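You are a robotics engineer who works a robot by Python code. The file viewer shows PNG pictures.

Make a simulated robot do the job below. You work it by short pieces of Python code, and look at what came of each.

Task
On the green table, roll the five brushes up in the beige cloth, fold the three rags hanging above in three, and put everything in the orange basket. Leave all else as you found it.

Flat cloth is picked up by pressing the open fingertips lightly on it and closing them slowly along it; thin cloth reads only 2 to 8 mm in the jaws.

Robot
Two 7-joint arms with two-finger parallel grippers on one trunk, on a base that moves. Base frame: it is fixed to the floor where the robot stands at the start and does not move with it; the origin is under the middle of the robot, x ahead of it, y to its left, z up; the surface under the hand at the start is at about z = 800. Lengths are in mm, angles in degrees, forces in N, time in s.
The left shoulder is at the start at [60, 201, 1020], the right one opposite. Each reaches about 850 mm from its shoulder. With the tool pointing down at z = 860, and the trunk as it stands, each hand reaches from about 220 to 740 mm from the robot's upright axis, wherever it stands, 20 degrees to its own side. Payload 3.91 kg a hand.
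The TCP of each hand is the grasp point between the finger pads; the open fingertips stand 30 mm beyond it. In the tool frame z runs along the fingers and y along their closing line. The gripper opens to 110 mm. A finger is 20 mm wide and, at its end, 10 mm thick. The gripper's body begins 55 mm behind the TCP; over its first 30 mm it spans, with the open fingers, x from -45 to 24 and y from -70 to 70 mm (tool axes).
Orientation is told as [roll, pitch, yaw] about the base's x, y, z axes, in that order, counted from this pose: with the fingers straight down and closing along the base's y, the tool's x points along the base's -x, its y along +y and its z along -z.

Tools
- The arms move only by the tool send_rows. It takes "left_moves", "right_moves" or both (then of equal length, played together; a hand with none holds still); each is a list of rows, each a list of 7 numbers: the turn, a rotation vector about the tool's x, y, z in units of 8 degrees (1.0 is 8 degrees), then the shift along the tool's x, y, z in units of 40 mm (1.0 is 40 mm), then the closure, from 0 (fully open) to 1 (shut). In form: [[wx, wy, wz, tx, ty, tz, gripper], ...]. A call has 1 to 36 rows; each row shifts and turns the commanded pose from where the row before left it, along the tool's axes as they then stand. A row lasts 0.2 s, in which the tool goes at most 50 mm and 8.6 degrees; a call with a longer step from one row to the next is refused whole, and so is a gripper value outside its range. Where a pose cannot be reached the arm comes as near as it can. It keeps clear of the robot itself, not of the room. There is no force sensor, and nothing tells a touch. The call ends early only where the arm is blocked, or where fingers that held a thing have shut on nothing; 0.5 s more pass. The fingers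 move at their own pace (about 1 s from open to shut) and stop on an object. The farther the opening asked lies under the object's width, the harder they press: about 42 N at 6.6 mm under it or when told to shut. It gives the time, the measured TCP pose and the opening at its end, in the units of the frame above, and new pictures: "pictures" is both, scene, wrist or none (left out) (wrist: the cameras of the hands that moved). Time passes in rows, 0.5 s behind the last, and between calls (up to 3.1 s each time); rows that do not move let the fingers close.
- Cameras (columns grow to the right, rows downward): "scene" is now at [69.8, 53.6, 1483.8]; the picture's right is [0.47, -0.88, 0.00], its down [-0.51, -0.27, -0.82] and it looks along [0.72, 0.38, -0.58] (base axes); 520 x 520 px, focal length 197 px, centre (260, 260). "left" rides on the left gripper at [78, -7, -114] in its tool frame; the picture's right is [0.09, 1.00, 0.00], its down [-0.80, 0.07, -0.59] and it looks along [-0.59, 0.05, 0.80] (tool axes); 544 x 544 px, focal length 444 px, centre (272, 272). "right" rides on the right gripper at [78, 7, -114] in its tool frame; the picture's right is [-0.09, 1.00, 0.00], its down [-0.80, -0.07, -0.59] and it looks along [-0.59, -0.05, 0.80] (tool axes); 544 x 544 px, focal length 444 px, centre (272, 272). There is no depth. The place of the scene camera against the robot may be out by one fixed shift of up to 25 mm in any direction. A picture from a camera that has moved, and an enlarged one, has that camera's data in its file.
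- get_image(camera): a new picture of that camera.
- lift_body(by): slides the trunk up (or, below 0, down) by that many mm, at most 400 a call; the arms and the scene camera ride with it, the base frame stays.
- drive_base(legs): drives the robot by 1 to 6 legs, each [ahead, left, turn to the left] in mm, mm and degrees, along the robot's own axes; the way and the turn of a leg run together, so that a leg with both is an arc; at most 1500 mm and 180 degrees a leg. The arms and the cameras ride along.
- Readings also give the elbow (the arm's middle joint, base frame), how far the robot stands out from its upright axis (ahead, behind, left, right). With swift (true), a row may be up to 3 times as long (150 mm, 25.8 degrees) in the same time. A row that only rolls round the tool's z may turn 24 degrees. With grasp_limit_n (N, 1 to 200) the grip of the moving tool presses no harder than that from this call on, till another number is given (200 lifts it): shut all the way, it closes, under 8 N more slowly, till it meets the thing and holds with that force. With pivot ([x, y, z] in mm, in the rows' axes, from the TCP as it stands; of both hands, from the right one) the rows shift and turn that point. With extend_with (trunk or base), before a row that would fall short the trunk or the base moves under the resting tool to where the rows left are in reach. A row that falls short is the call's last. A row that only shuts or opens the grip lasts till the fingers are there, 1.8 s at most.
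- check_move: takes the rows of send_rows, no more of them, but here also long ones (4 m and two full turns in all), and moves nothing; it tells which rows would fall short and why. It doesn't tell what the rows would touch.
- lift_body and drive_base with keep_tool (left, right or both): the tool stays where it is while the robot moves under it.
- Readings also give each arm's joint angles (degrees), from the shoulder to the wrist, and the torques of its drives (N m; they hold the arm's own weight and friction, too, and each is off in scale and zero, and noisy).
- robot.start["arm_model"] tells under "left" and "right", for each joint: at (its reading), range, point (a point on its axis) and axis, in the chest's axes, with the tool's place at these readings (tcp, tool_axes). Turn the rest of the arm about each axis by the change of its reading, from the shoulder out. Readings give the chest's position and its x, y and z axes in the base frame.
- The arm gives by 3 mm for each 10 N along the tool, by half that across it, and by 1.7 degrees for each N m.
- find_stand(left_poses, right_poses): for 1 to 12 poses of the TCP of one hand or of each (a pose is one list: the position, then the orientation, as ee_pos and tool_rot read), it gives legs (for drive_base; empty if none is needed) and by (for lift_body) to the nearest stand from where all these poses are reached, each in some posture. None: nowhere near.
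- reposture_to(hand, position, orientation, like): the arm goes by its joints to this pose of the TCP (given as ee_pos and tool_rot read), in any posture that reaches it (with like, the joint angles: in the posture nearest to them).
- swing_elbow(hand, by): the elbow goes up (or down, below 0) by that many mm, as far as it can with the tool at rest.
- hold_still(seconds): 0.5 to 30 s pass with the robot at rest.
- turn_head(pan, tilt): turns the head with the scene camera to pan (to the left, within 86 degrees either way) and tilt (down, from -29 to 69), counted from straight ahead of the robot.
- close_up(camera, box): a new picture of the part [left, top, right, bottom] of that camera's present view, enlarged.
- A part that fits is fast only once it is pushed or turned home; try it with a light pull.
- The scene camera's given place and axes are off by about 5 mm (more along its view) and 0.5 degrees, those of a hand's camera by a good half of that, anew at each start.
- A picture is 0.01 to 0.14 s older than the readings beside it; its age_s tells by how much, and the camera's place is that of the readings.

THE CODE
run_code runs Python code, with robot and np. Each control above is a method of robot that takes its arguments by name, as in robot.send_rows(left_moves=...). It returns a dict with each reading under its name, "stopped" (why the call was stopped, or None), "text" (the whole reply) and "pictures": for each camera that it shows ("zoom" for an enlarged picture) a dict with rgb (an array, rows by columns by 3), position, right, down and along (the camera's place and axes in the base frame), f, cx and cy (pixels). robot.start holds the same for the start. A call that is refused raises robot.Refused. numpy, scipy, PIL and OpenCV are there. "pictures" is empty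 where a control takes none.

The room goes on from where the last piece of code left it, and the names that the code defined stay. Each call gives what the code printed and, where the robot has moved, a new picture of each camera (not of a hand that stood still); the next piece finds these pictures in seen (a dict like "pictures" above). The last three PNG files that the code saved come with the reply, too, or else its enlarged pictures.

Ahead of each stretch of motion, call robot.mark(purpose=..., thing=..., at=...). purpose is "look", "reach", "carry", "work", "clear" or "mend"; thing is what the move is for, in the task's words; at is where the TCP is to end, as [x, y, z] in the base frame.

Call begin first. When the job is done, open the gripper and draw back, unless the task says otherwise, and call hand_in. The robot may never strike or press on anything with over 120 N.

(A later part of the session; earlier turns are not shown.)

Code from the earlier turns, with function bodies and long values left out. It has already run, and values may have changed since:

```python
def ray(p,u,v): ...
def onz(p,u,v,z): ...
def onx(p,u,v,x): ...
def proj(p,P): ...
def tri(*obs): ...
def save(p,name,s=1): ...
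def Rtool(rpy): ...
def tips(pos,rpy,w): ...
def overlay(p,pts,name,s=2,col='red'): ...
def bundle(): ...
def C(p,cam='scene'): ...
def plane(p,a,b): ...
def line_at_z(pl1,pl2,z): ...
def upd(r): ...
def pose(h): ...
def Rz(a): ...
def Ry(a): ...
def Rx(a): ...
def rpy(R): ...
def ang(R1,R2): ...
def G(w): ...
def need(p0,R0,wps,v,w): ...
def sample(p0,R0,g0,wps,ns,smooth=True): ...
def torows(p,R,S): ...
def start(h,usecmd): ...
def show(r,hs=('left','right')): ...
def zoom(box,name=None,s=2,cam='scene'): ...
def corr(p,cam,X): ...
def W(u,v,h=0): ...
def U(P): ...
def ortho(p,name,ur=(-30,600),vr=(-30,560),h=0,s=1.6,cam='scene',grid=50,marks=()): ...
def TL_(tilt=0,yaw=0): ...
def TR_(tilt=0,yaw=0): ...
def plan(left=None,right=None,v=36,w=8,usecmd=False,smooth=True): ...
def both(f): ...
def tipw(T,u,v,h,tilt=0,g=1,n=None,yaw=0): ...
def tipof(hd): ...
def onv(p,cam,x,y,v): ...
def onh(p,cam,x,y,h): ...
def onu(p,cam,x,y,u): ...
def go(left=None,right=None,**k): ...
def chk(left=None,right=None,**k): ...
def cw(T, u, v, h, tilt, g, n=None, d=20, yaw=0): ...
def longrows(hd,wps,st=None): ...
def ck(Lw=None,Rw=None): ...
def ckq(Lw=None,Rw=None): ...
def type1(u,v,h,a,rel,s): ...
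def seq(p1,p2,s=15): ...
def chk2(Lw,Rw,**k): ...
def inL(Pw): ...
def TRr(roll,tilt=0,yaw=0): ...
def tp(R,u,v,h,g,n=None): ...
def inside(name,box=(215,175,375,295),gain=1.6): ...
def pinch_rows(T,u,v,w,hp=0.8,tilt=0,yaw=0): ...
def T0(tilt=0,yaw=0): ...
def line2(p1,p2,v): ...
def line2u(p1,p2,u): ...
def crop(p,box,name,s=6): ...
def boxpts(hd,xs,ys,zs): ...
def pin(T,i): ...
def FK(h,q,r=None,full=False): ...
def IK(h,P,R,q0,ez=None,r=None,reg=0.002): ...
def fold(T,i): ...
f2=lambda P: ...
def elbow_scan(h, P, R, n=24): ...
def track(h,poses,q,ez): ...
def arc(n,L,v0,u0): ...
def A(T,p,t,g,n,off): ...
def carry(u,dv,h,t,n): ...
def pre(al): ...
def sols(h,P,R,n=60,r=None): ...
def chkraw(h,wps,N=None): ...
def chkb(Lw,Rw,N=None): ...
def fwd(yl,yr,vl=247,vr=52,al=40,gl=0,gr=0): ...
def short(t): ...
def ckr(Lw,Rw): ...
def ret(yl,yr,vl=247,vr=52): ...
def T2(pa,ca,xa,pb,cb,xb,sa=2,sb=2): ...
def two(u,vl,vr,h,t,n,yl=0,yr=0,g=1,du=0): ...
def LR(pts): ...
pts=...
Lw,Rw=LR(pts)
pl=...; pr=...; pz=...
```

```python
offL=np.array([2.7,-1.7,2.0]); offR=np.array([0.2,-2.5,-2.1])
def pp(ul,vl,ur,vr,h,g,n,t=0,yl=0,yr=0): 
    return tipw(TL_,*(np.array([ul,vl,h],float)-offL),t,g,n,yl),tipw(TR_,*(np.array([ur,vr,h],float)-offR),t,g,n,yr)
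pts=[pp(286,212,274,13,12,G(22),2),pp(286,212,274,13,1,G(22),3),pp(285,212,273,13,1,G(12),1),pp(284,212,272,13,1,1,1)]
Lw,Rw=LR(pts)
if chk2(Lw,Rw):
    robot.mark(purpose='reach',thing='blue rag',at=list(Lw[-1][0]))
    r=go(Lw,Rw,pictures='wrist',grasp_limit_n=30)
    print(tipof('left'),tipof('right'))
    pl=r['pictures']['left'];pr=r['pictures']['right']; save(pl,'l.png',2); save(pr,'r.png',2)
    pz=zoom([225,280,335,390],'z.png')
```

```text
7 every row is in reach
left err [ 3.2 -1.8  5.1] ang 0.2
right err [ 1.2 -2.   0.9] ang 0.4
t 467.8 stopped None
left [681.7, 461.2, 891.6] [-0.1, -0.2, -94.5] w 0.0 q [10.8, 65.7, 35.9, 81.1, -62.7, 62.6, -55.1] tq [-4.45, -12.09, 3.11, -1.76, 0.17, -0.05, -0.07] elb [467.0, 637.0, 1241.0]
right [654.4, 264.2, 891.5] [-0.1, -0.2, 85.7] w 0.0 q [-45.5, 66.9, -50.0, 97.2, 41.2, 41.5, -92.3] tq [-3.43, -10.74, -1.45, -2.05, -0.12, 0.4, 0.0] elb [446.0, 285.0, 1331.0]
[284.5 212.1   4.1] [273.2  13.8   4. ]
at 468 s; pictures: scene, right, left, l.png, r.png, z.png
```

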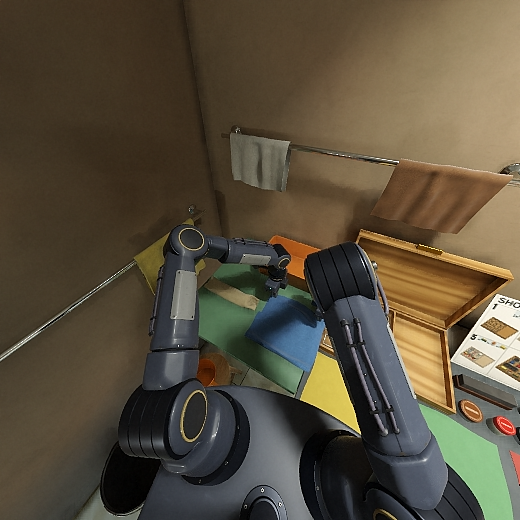

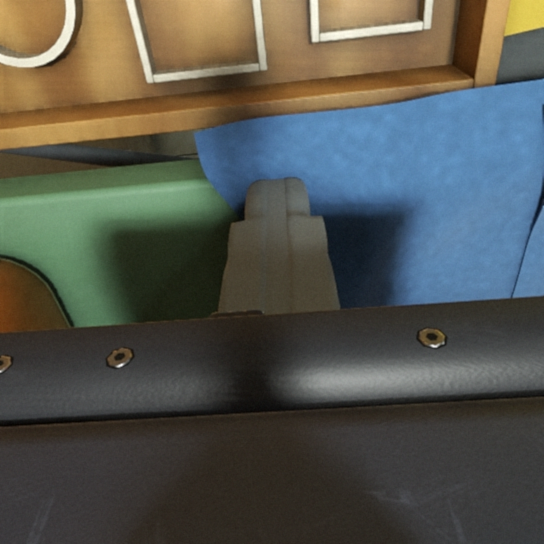

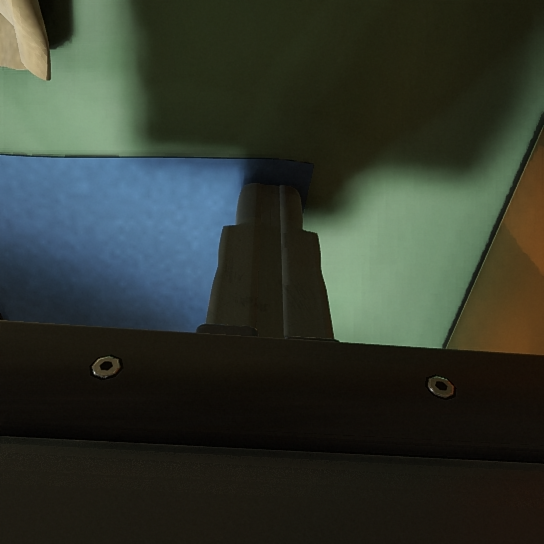

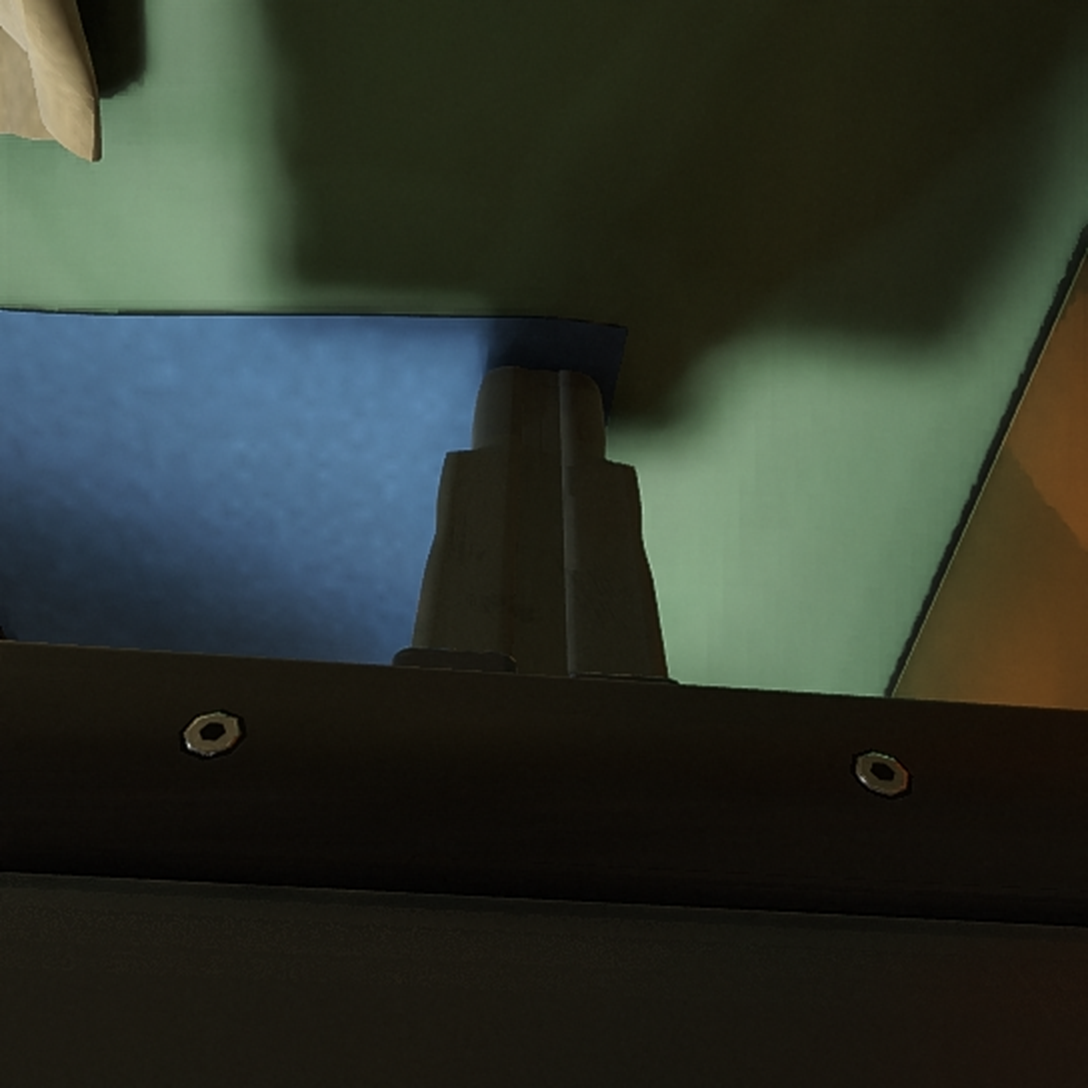

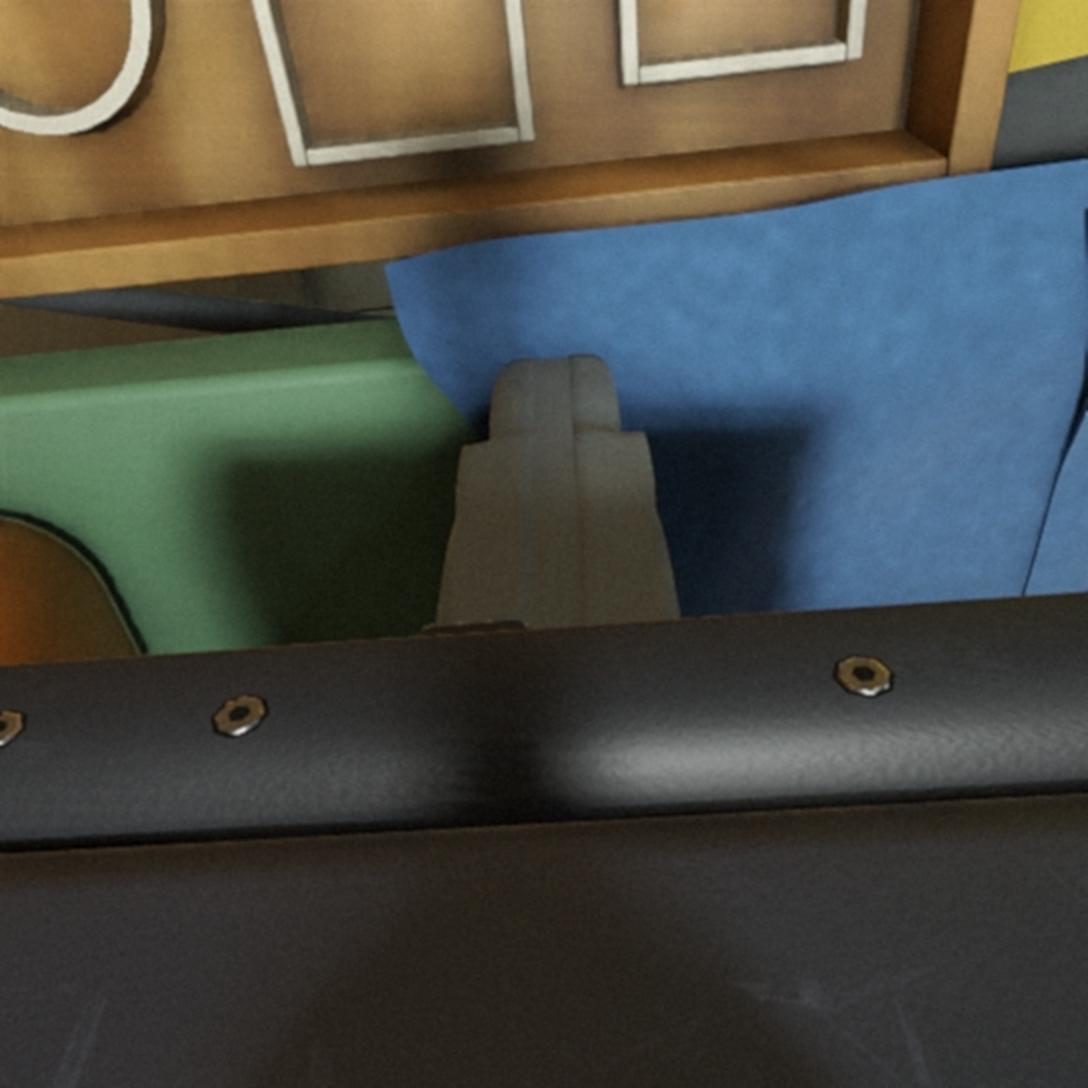

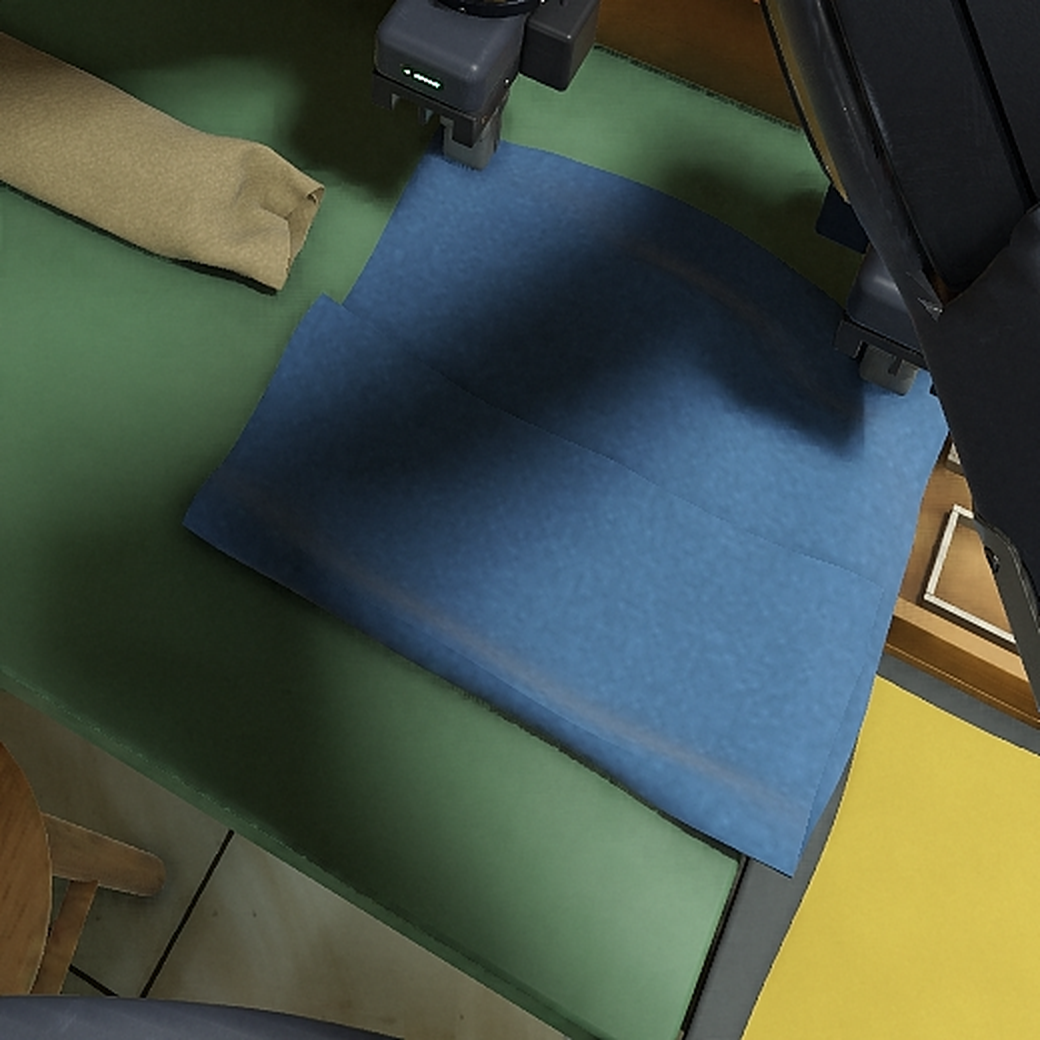

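```python
pts=[pp(283,212,271,13,13,G(10),1),pp(280,212,267,13,14,G(38),1),pp(278,212,265,13,13,G(38),3),pp(278,212,265,13,0.5,G(38),3),pp(278,212,265,13,0.3,G(38),1)]
Lw,Rw=LR(pts)
robot.mark(purpose='mend',thing='blue rag',at=list(Lw[-1][0]))
r=go(Lw,Rw,pictures='wrist')
print(tipof('left'),tipof('right'))
pts=[pp(278-0.5*k,212,265-0.5*k,13,0.3,G(w),1) for k,w in enumerate([33,28,23,18,13],1)]+[pp(275,212,262,13,0.3,1,1)]
Lw,Rw=LR(pts)
r=go(Lw,Rw,pictures='wrist')
print(tipof('left'),tipof('right'))
pl=r['pictures']['left'];pr=r['pictures']['right']; save(pl,'l.png',2); save(pr,'r.png',2)
pz=zoom([225,280,335,390],'z.png')
```

```text
left err [ 2.5 -1.6  5.7] ang 0.2
right err [-0.2 -1.7  1.6] ang 0.7
t 469.8 stopped None
left [675.1, 461.8, 891.5] [0.0, -0.2, -94.5] w 38.0 q [11.1, 64.9, 35.4, 82.9, -62.8, 61.5, -54.4] tq [-4.98, -12.29, 2.69, -2.06, 0.01, -0.04, -0.07] elb [464.0, 639.0, 1245.0]
right [646.0, 265.0, 891.5] [0.0, -0.6, 85.8] w 38.0 q [-45.7, 66.0, -49.0, 98.9, 41.1, 40.2, -92.4] tq [-3.23, -10.34, -1.62, -2.7, -0.04, -0.07, -0.01] elb [444.0, 282.0, 1336.0]
[278.  212.2   4. ] [264.7  14.1   4. ]
left err [ 2.9 -2.2  5.7] ang 0.4
right err [ 0.6 -1.6  1.7] ang 0.4
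t 473.7 stopped None
left [672.5, 461.5, 891.5] [-0.4, 0.0, -94.6] w 2.5 q [10.9, 64.7, 35.2, 83.2, -62.6, 61.7, -54.2] tq [-4.06, -12.97, 2.77, -1.85, -0.26, -0.41, 0.04] elb [464.0, 638.0, 1247.0]
right [643.8, 265.4, 891.6] [0.1, -0.4, 85.4] w 2.3 q [-46.4, 66.4, -49.7, 99.2, 41.9, 40.5, -92.5] tq [-2.97, -10.81, -2.05, -1.76, -0.14, -0.08, -0.01] elb [441.0, 286.0, 1335.0]
[275.2 211.8   4. ] [262.5  14.2   4.1]
at 474 s; pictures: scene, right, left, l.png, r.png, z.png
```

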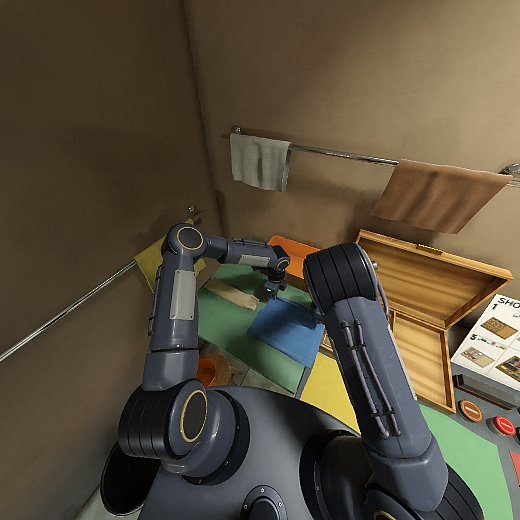

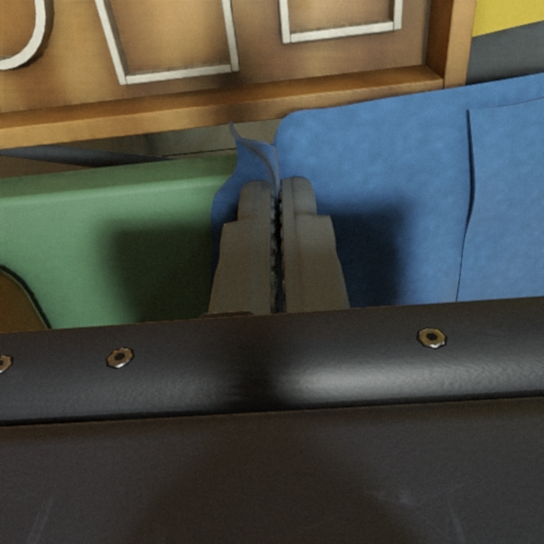

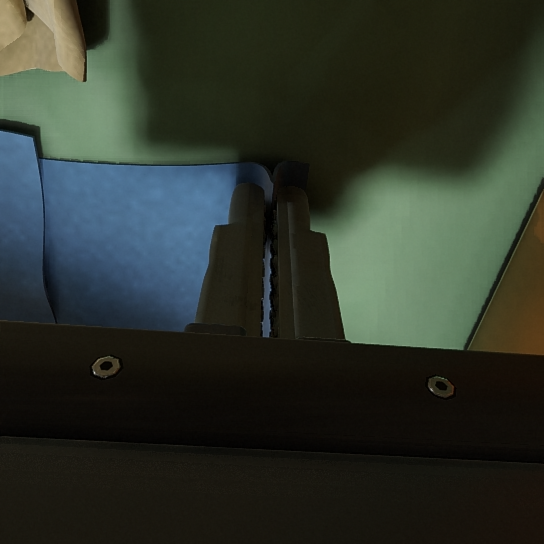

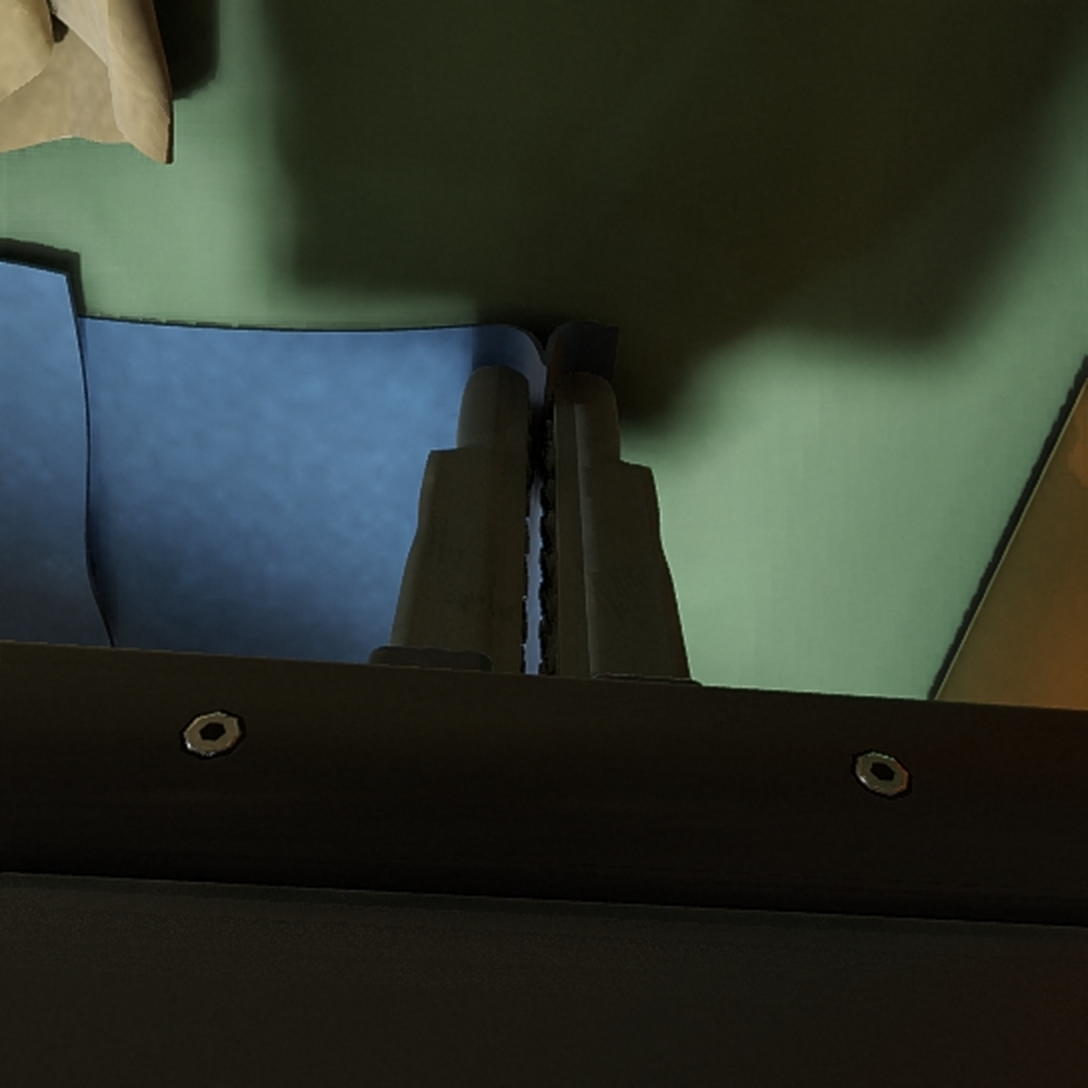

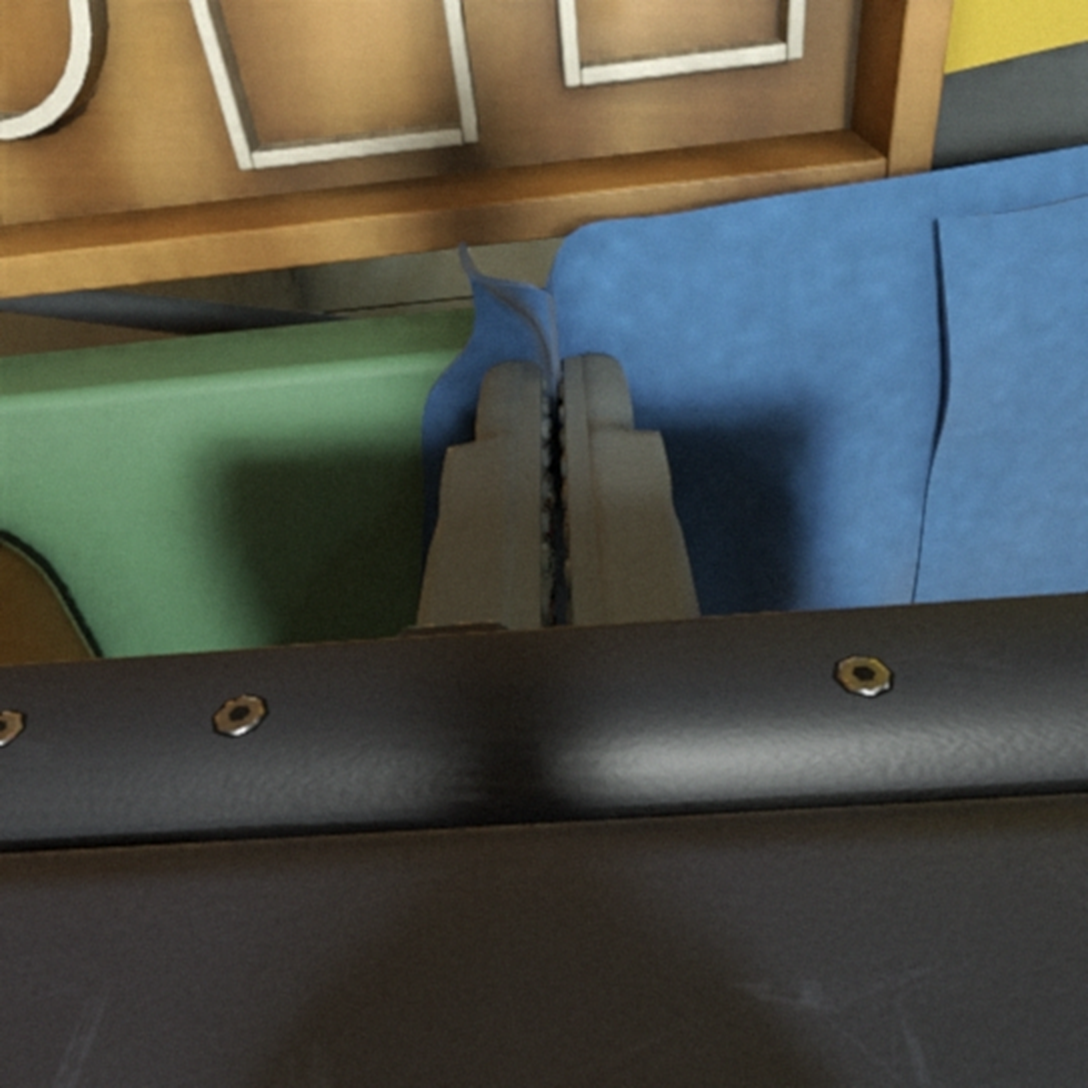

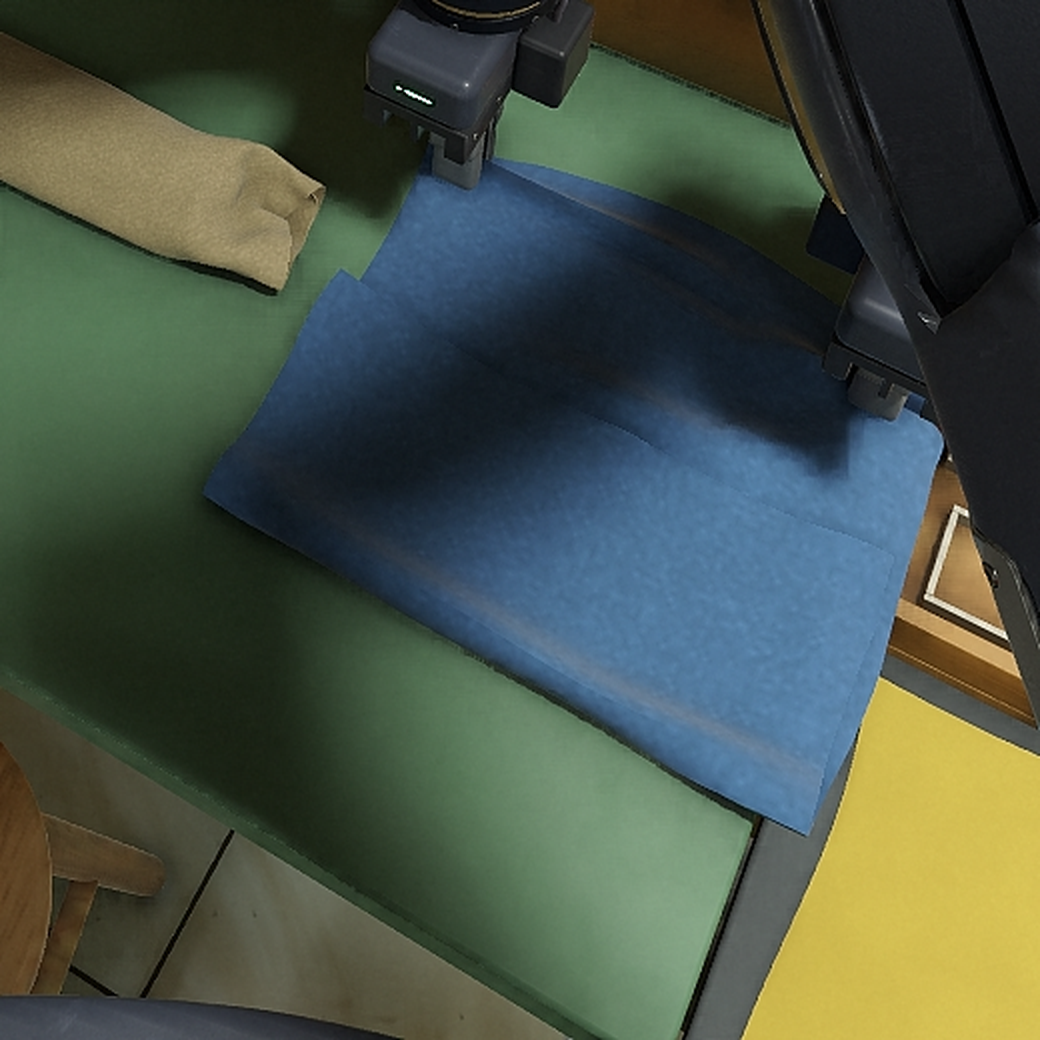

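```python
print([np.round(onh(pz,'scene',x/2,y/2,4),1).tolist() for x,y in [(342,268),(620,428),(895,553),(204,495),(500,665),(810,835)]])
def p2(ul,hl,ur,hr,t,g,n,vl=212,vr=14):
    return tipw(TL_,*(np.array([ul,vl,hl],float)-offL),t,g,n),tipw(TR_,*(np.array([ur,vr,hr],float)-offR),t,g,n)
pts=[p2(272,16,260,15,0,1,2),p2(258,41,248,35,-5,1,2),p2(221,65,218,53,-18,1,2),p2(178,60,183,50,-33,1,2),p2(153,40,164,36,-45,1,2),p2(143,23,156,23,-52,1,2)]
Lw,Rw=LR(pts)
if chk2(Lw,Rw):
    robot.mark(purpose='work',thing='blue rag',at=list(Lw[-1][0]))
    r=go(Lw,Rw,pictures='wrist')
    print(tipof('left'),tipof('right'))
    pl=r['pictures']['left'];pr=r['pictures']['right']; save(pl,'l.png',2); save(pr,'r.png',2)
    pz=zoom([225,280,335,390],'z.png')
```

```text
[[202.0, 231.5, 4.0], [194.5, 98.8, 4.0], [200.3, -12.9, 4.0], [87.4, 228.3, 4.0], [87.3, 99.6, 4.0], [89.6, -18.3, 4.0]]
12 every row is in reach
left err [ 2.4 -2.   2.5] ang 0.5
right err [-0.2 -2.5 -1.8] ang 0.4
t 477.8 stopped None
left [516.8, 474.2, 899.5] [51.6, 0.2, -94.5] w 2.5 q [-35.2, 69.2, -35.5, 145.0, -6.4, -74.8, -75.6] tq [-3.23, -10.33, -1.15, 1.2, 0.27, -0.9, -0.05] elb [466.0, 401.0, 1307.0]
right [513.9, 275.8, 899.3] [-51.8, -0.3, 85.6] w 2.3 q [-76.7, 75.2, -25.0, 136.1, 61.5, -40.2, -68.5] tq [-1.47, -11.98, -2.37, 0.59, 0.18, -0.81, -0.03] elb [286.0, 364.0, 1322.0]
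[142.7 212.   23.4] [155.8  14.1  23.2]
at 479 s; pictures: scene, right, left, l.png, r.png, z.png
```

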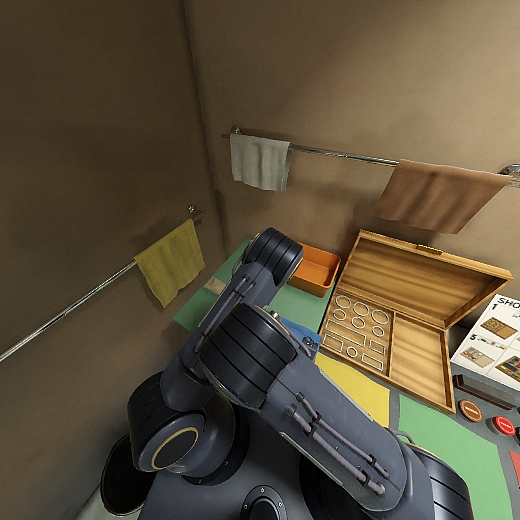

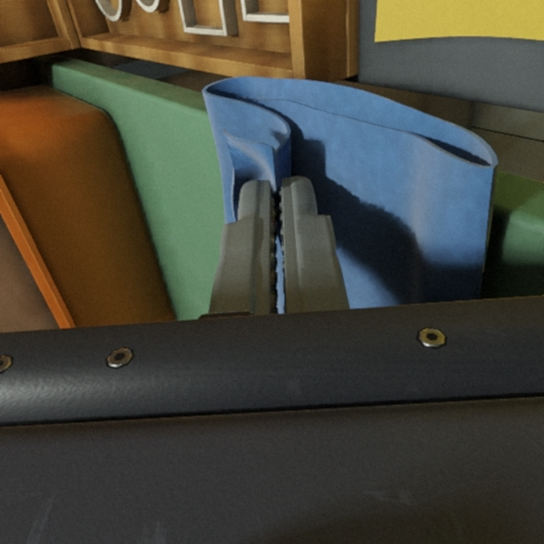

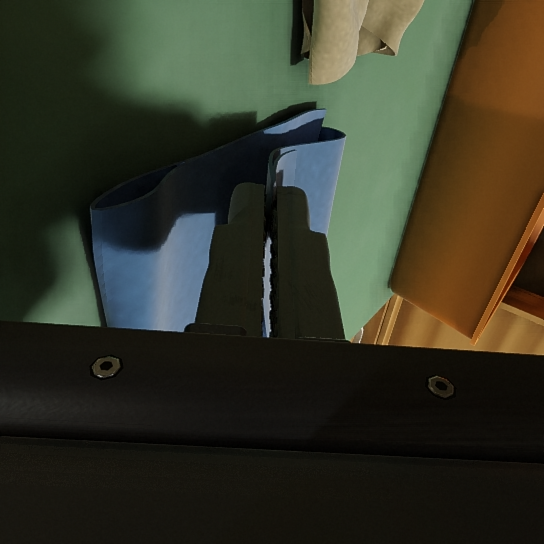

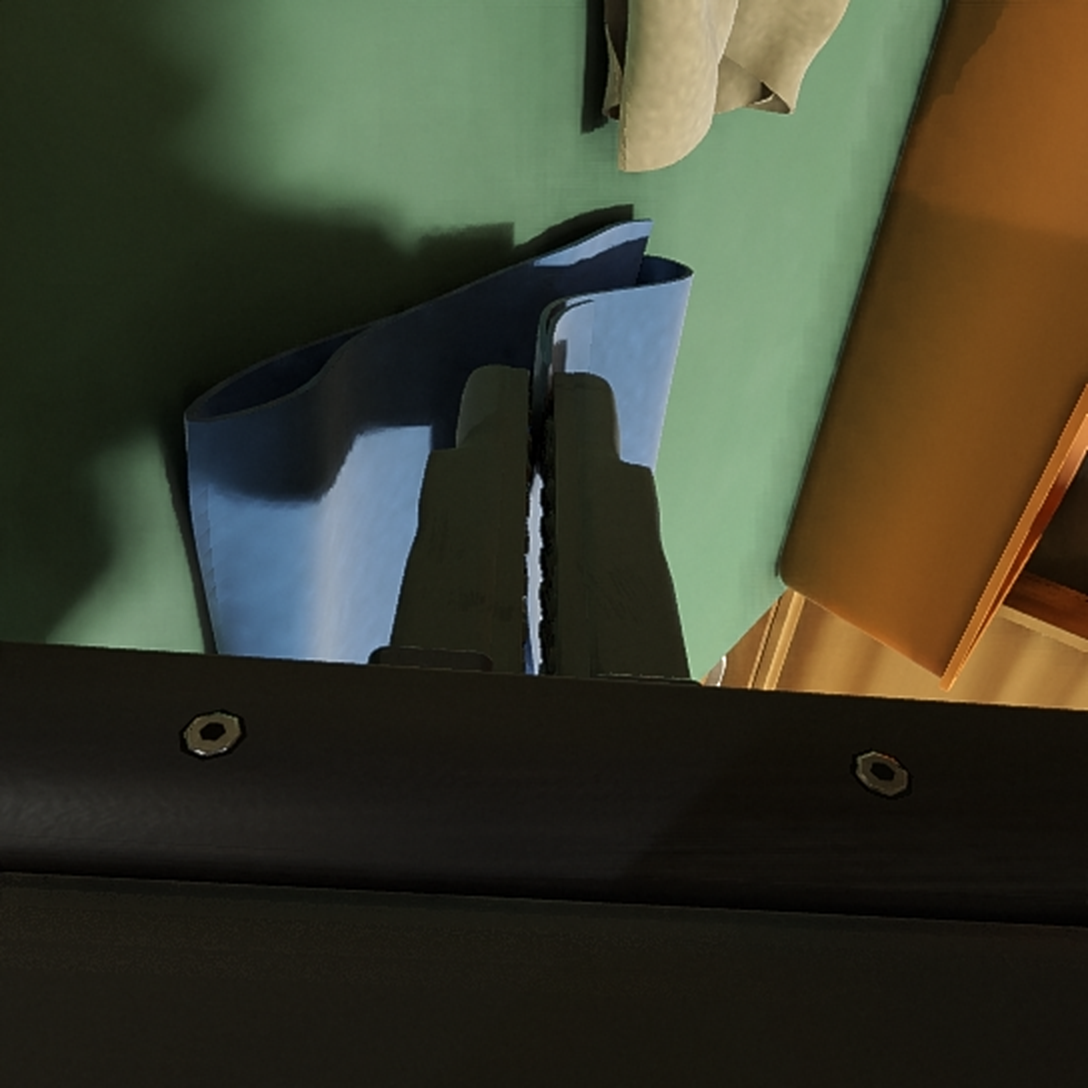

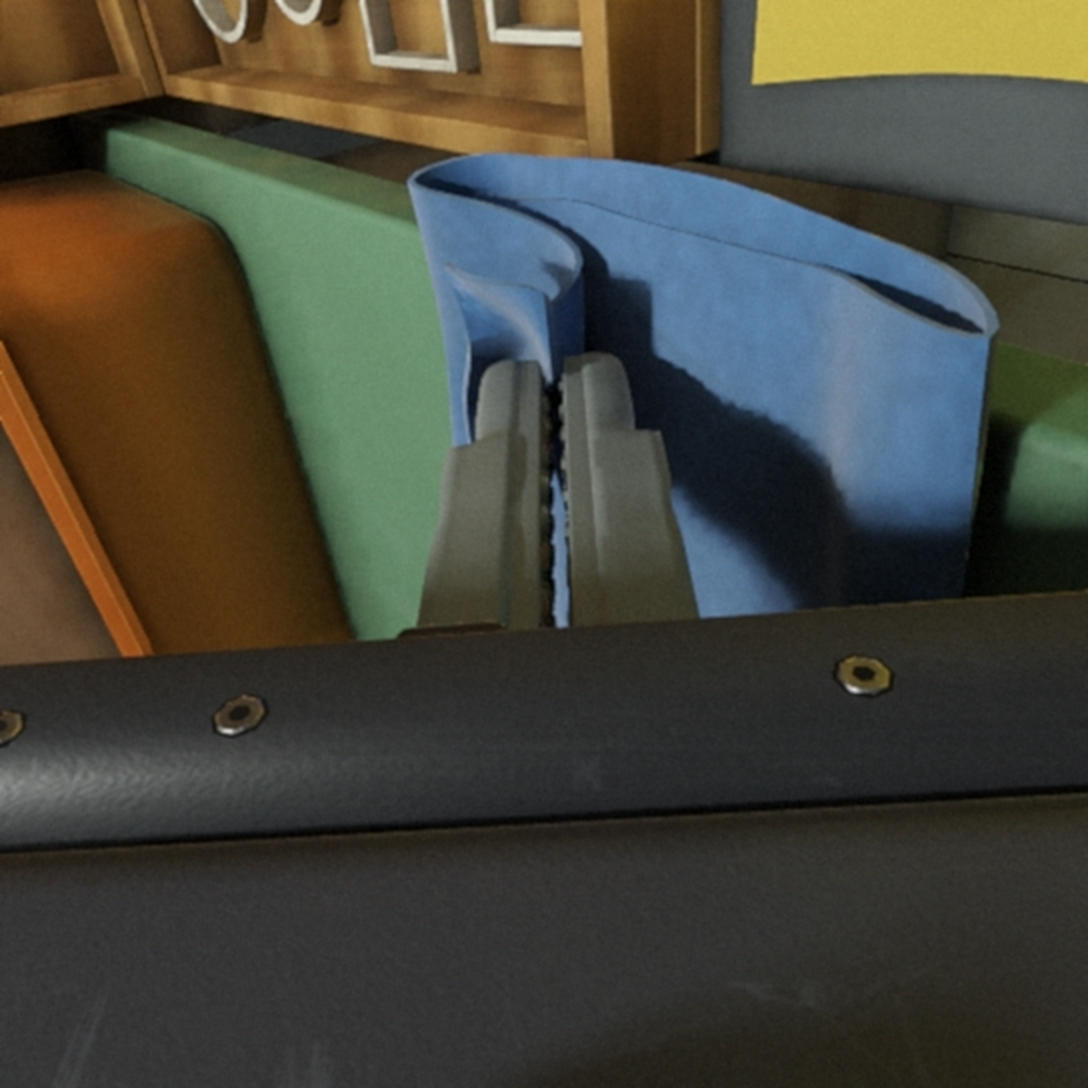

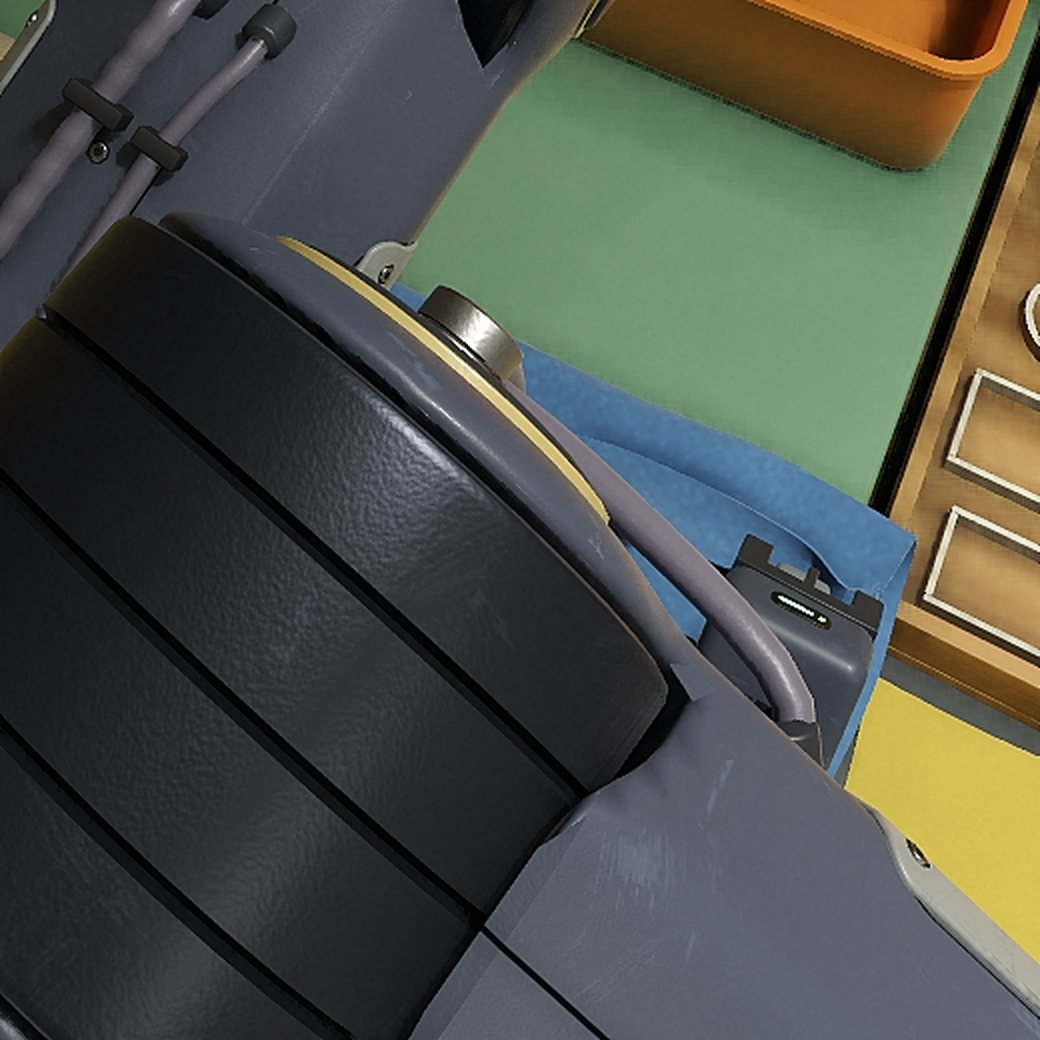

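```python
pts=[p2(142,26,155,26,-52,G(24),1),p2(140,27,153,27,-50,G(26),2),p2(112,25,120,25,-34,G(26),3),p2(85,25,88,25,-18,G(26),2),p2(100,60,100,60,-6,G(40),2),p2(140,70,140,70,0,G(44),2)]
Lw,Rw=LR(pts)
if chk2(Lw,Rw):
    robot.mark(purpose='clear',thing='blue rag',at=list(Lw[-1][0]))
    r=go(Lw,Rw,pictures='wrist')
    print(tipof('left'),tipof('right'))
    pl=r['pictures']['left'];pr=r['pictures']['right']; save(pl,'l.png',2); save(pr,'r.png',2)
    pz=zoom([225,280,335,390],'z.png')
```

```text
12 every row is in reach
left err [ 2.4 -1.8  1.9] ang 0.2
right err [ 0.  -3.1 -2.3] ang 0.5
t 485.8 stopped None
left [537.4, 472.7, 957.4] [-0.1, -0.2, -94.6] w 44.6 q [-24.4, 35.9, -14.0, 115.0, -19.3, 36.0, -76.2] tq [-3.79, -9.98, 0.64, -3.79, -0.01, -0.13, 0.03] elb [362.0, 531.0, 1416.0]
right [521.7, 274.6, 957.3] [0.1, -0.5, 85.4] w 44.4 q [-71.6, 56.4, -59.2, 121.1, 45.3, 41.2, -89.8] tq [-3.33, -10.83, -2.8, -3.61, -0.03, 0.05, 0.01] elb [315.0, 285.0, 1398.0]
[139.8 212.   69.9] [140.   13.6  69.8]
at 486 s; pictures: scene, right, left, l.png, r.png, z.png
```

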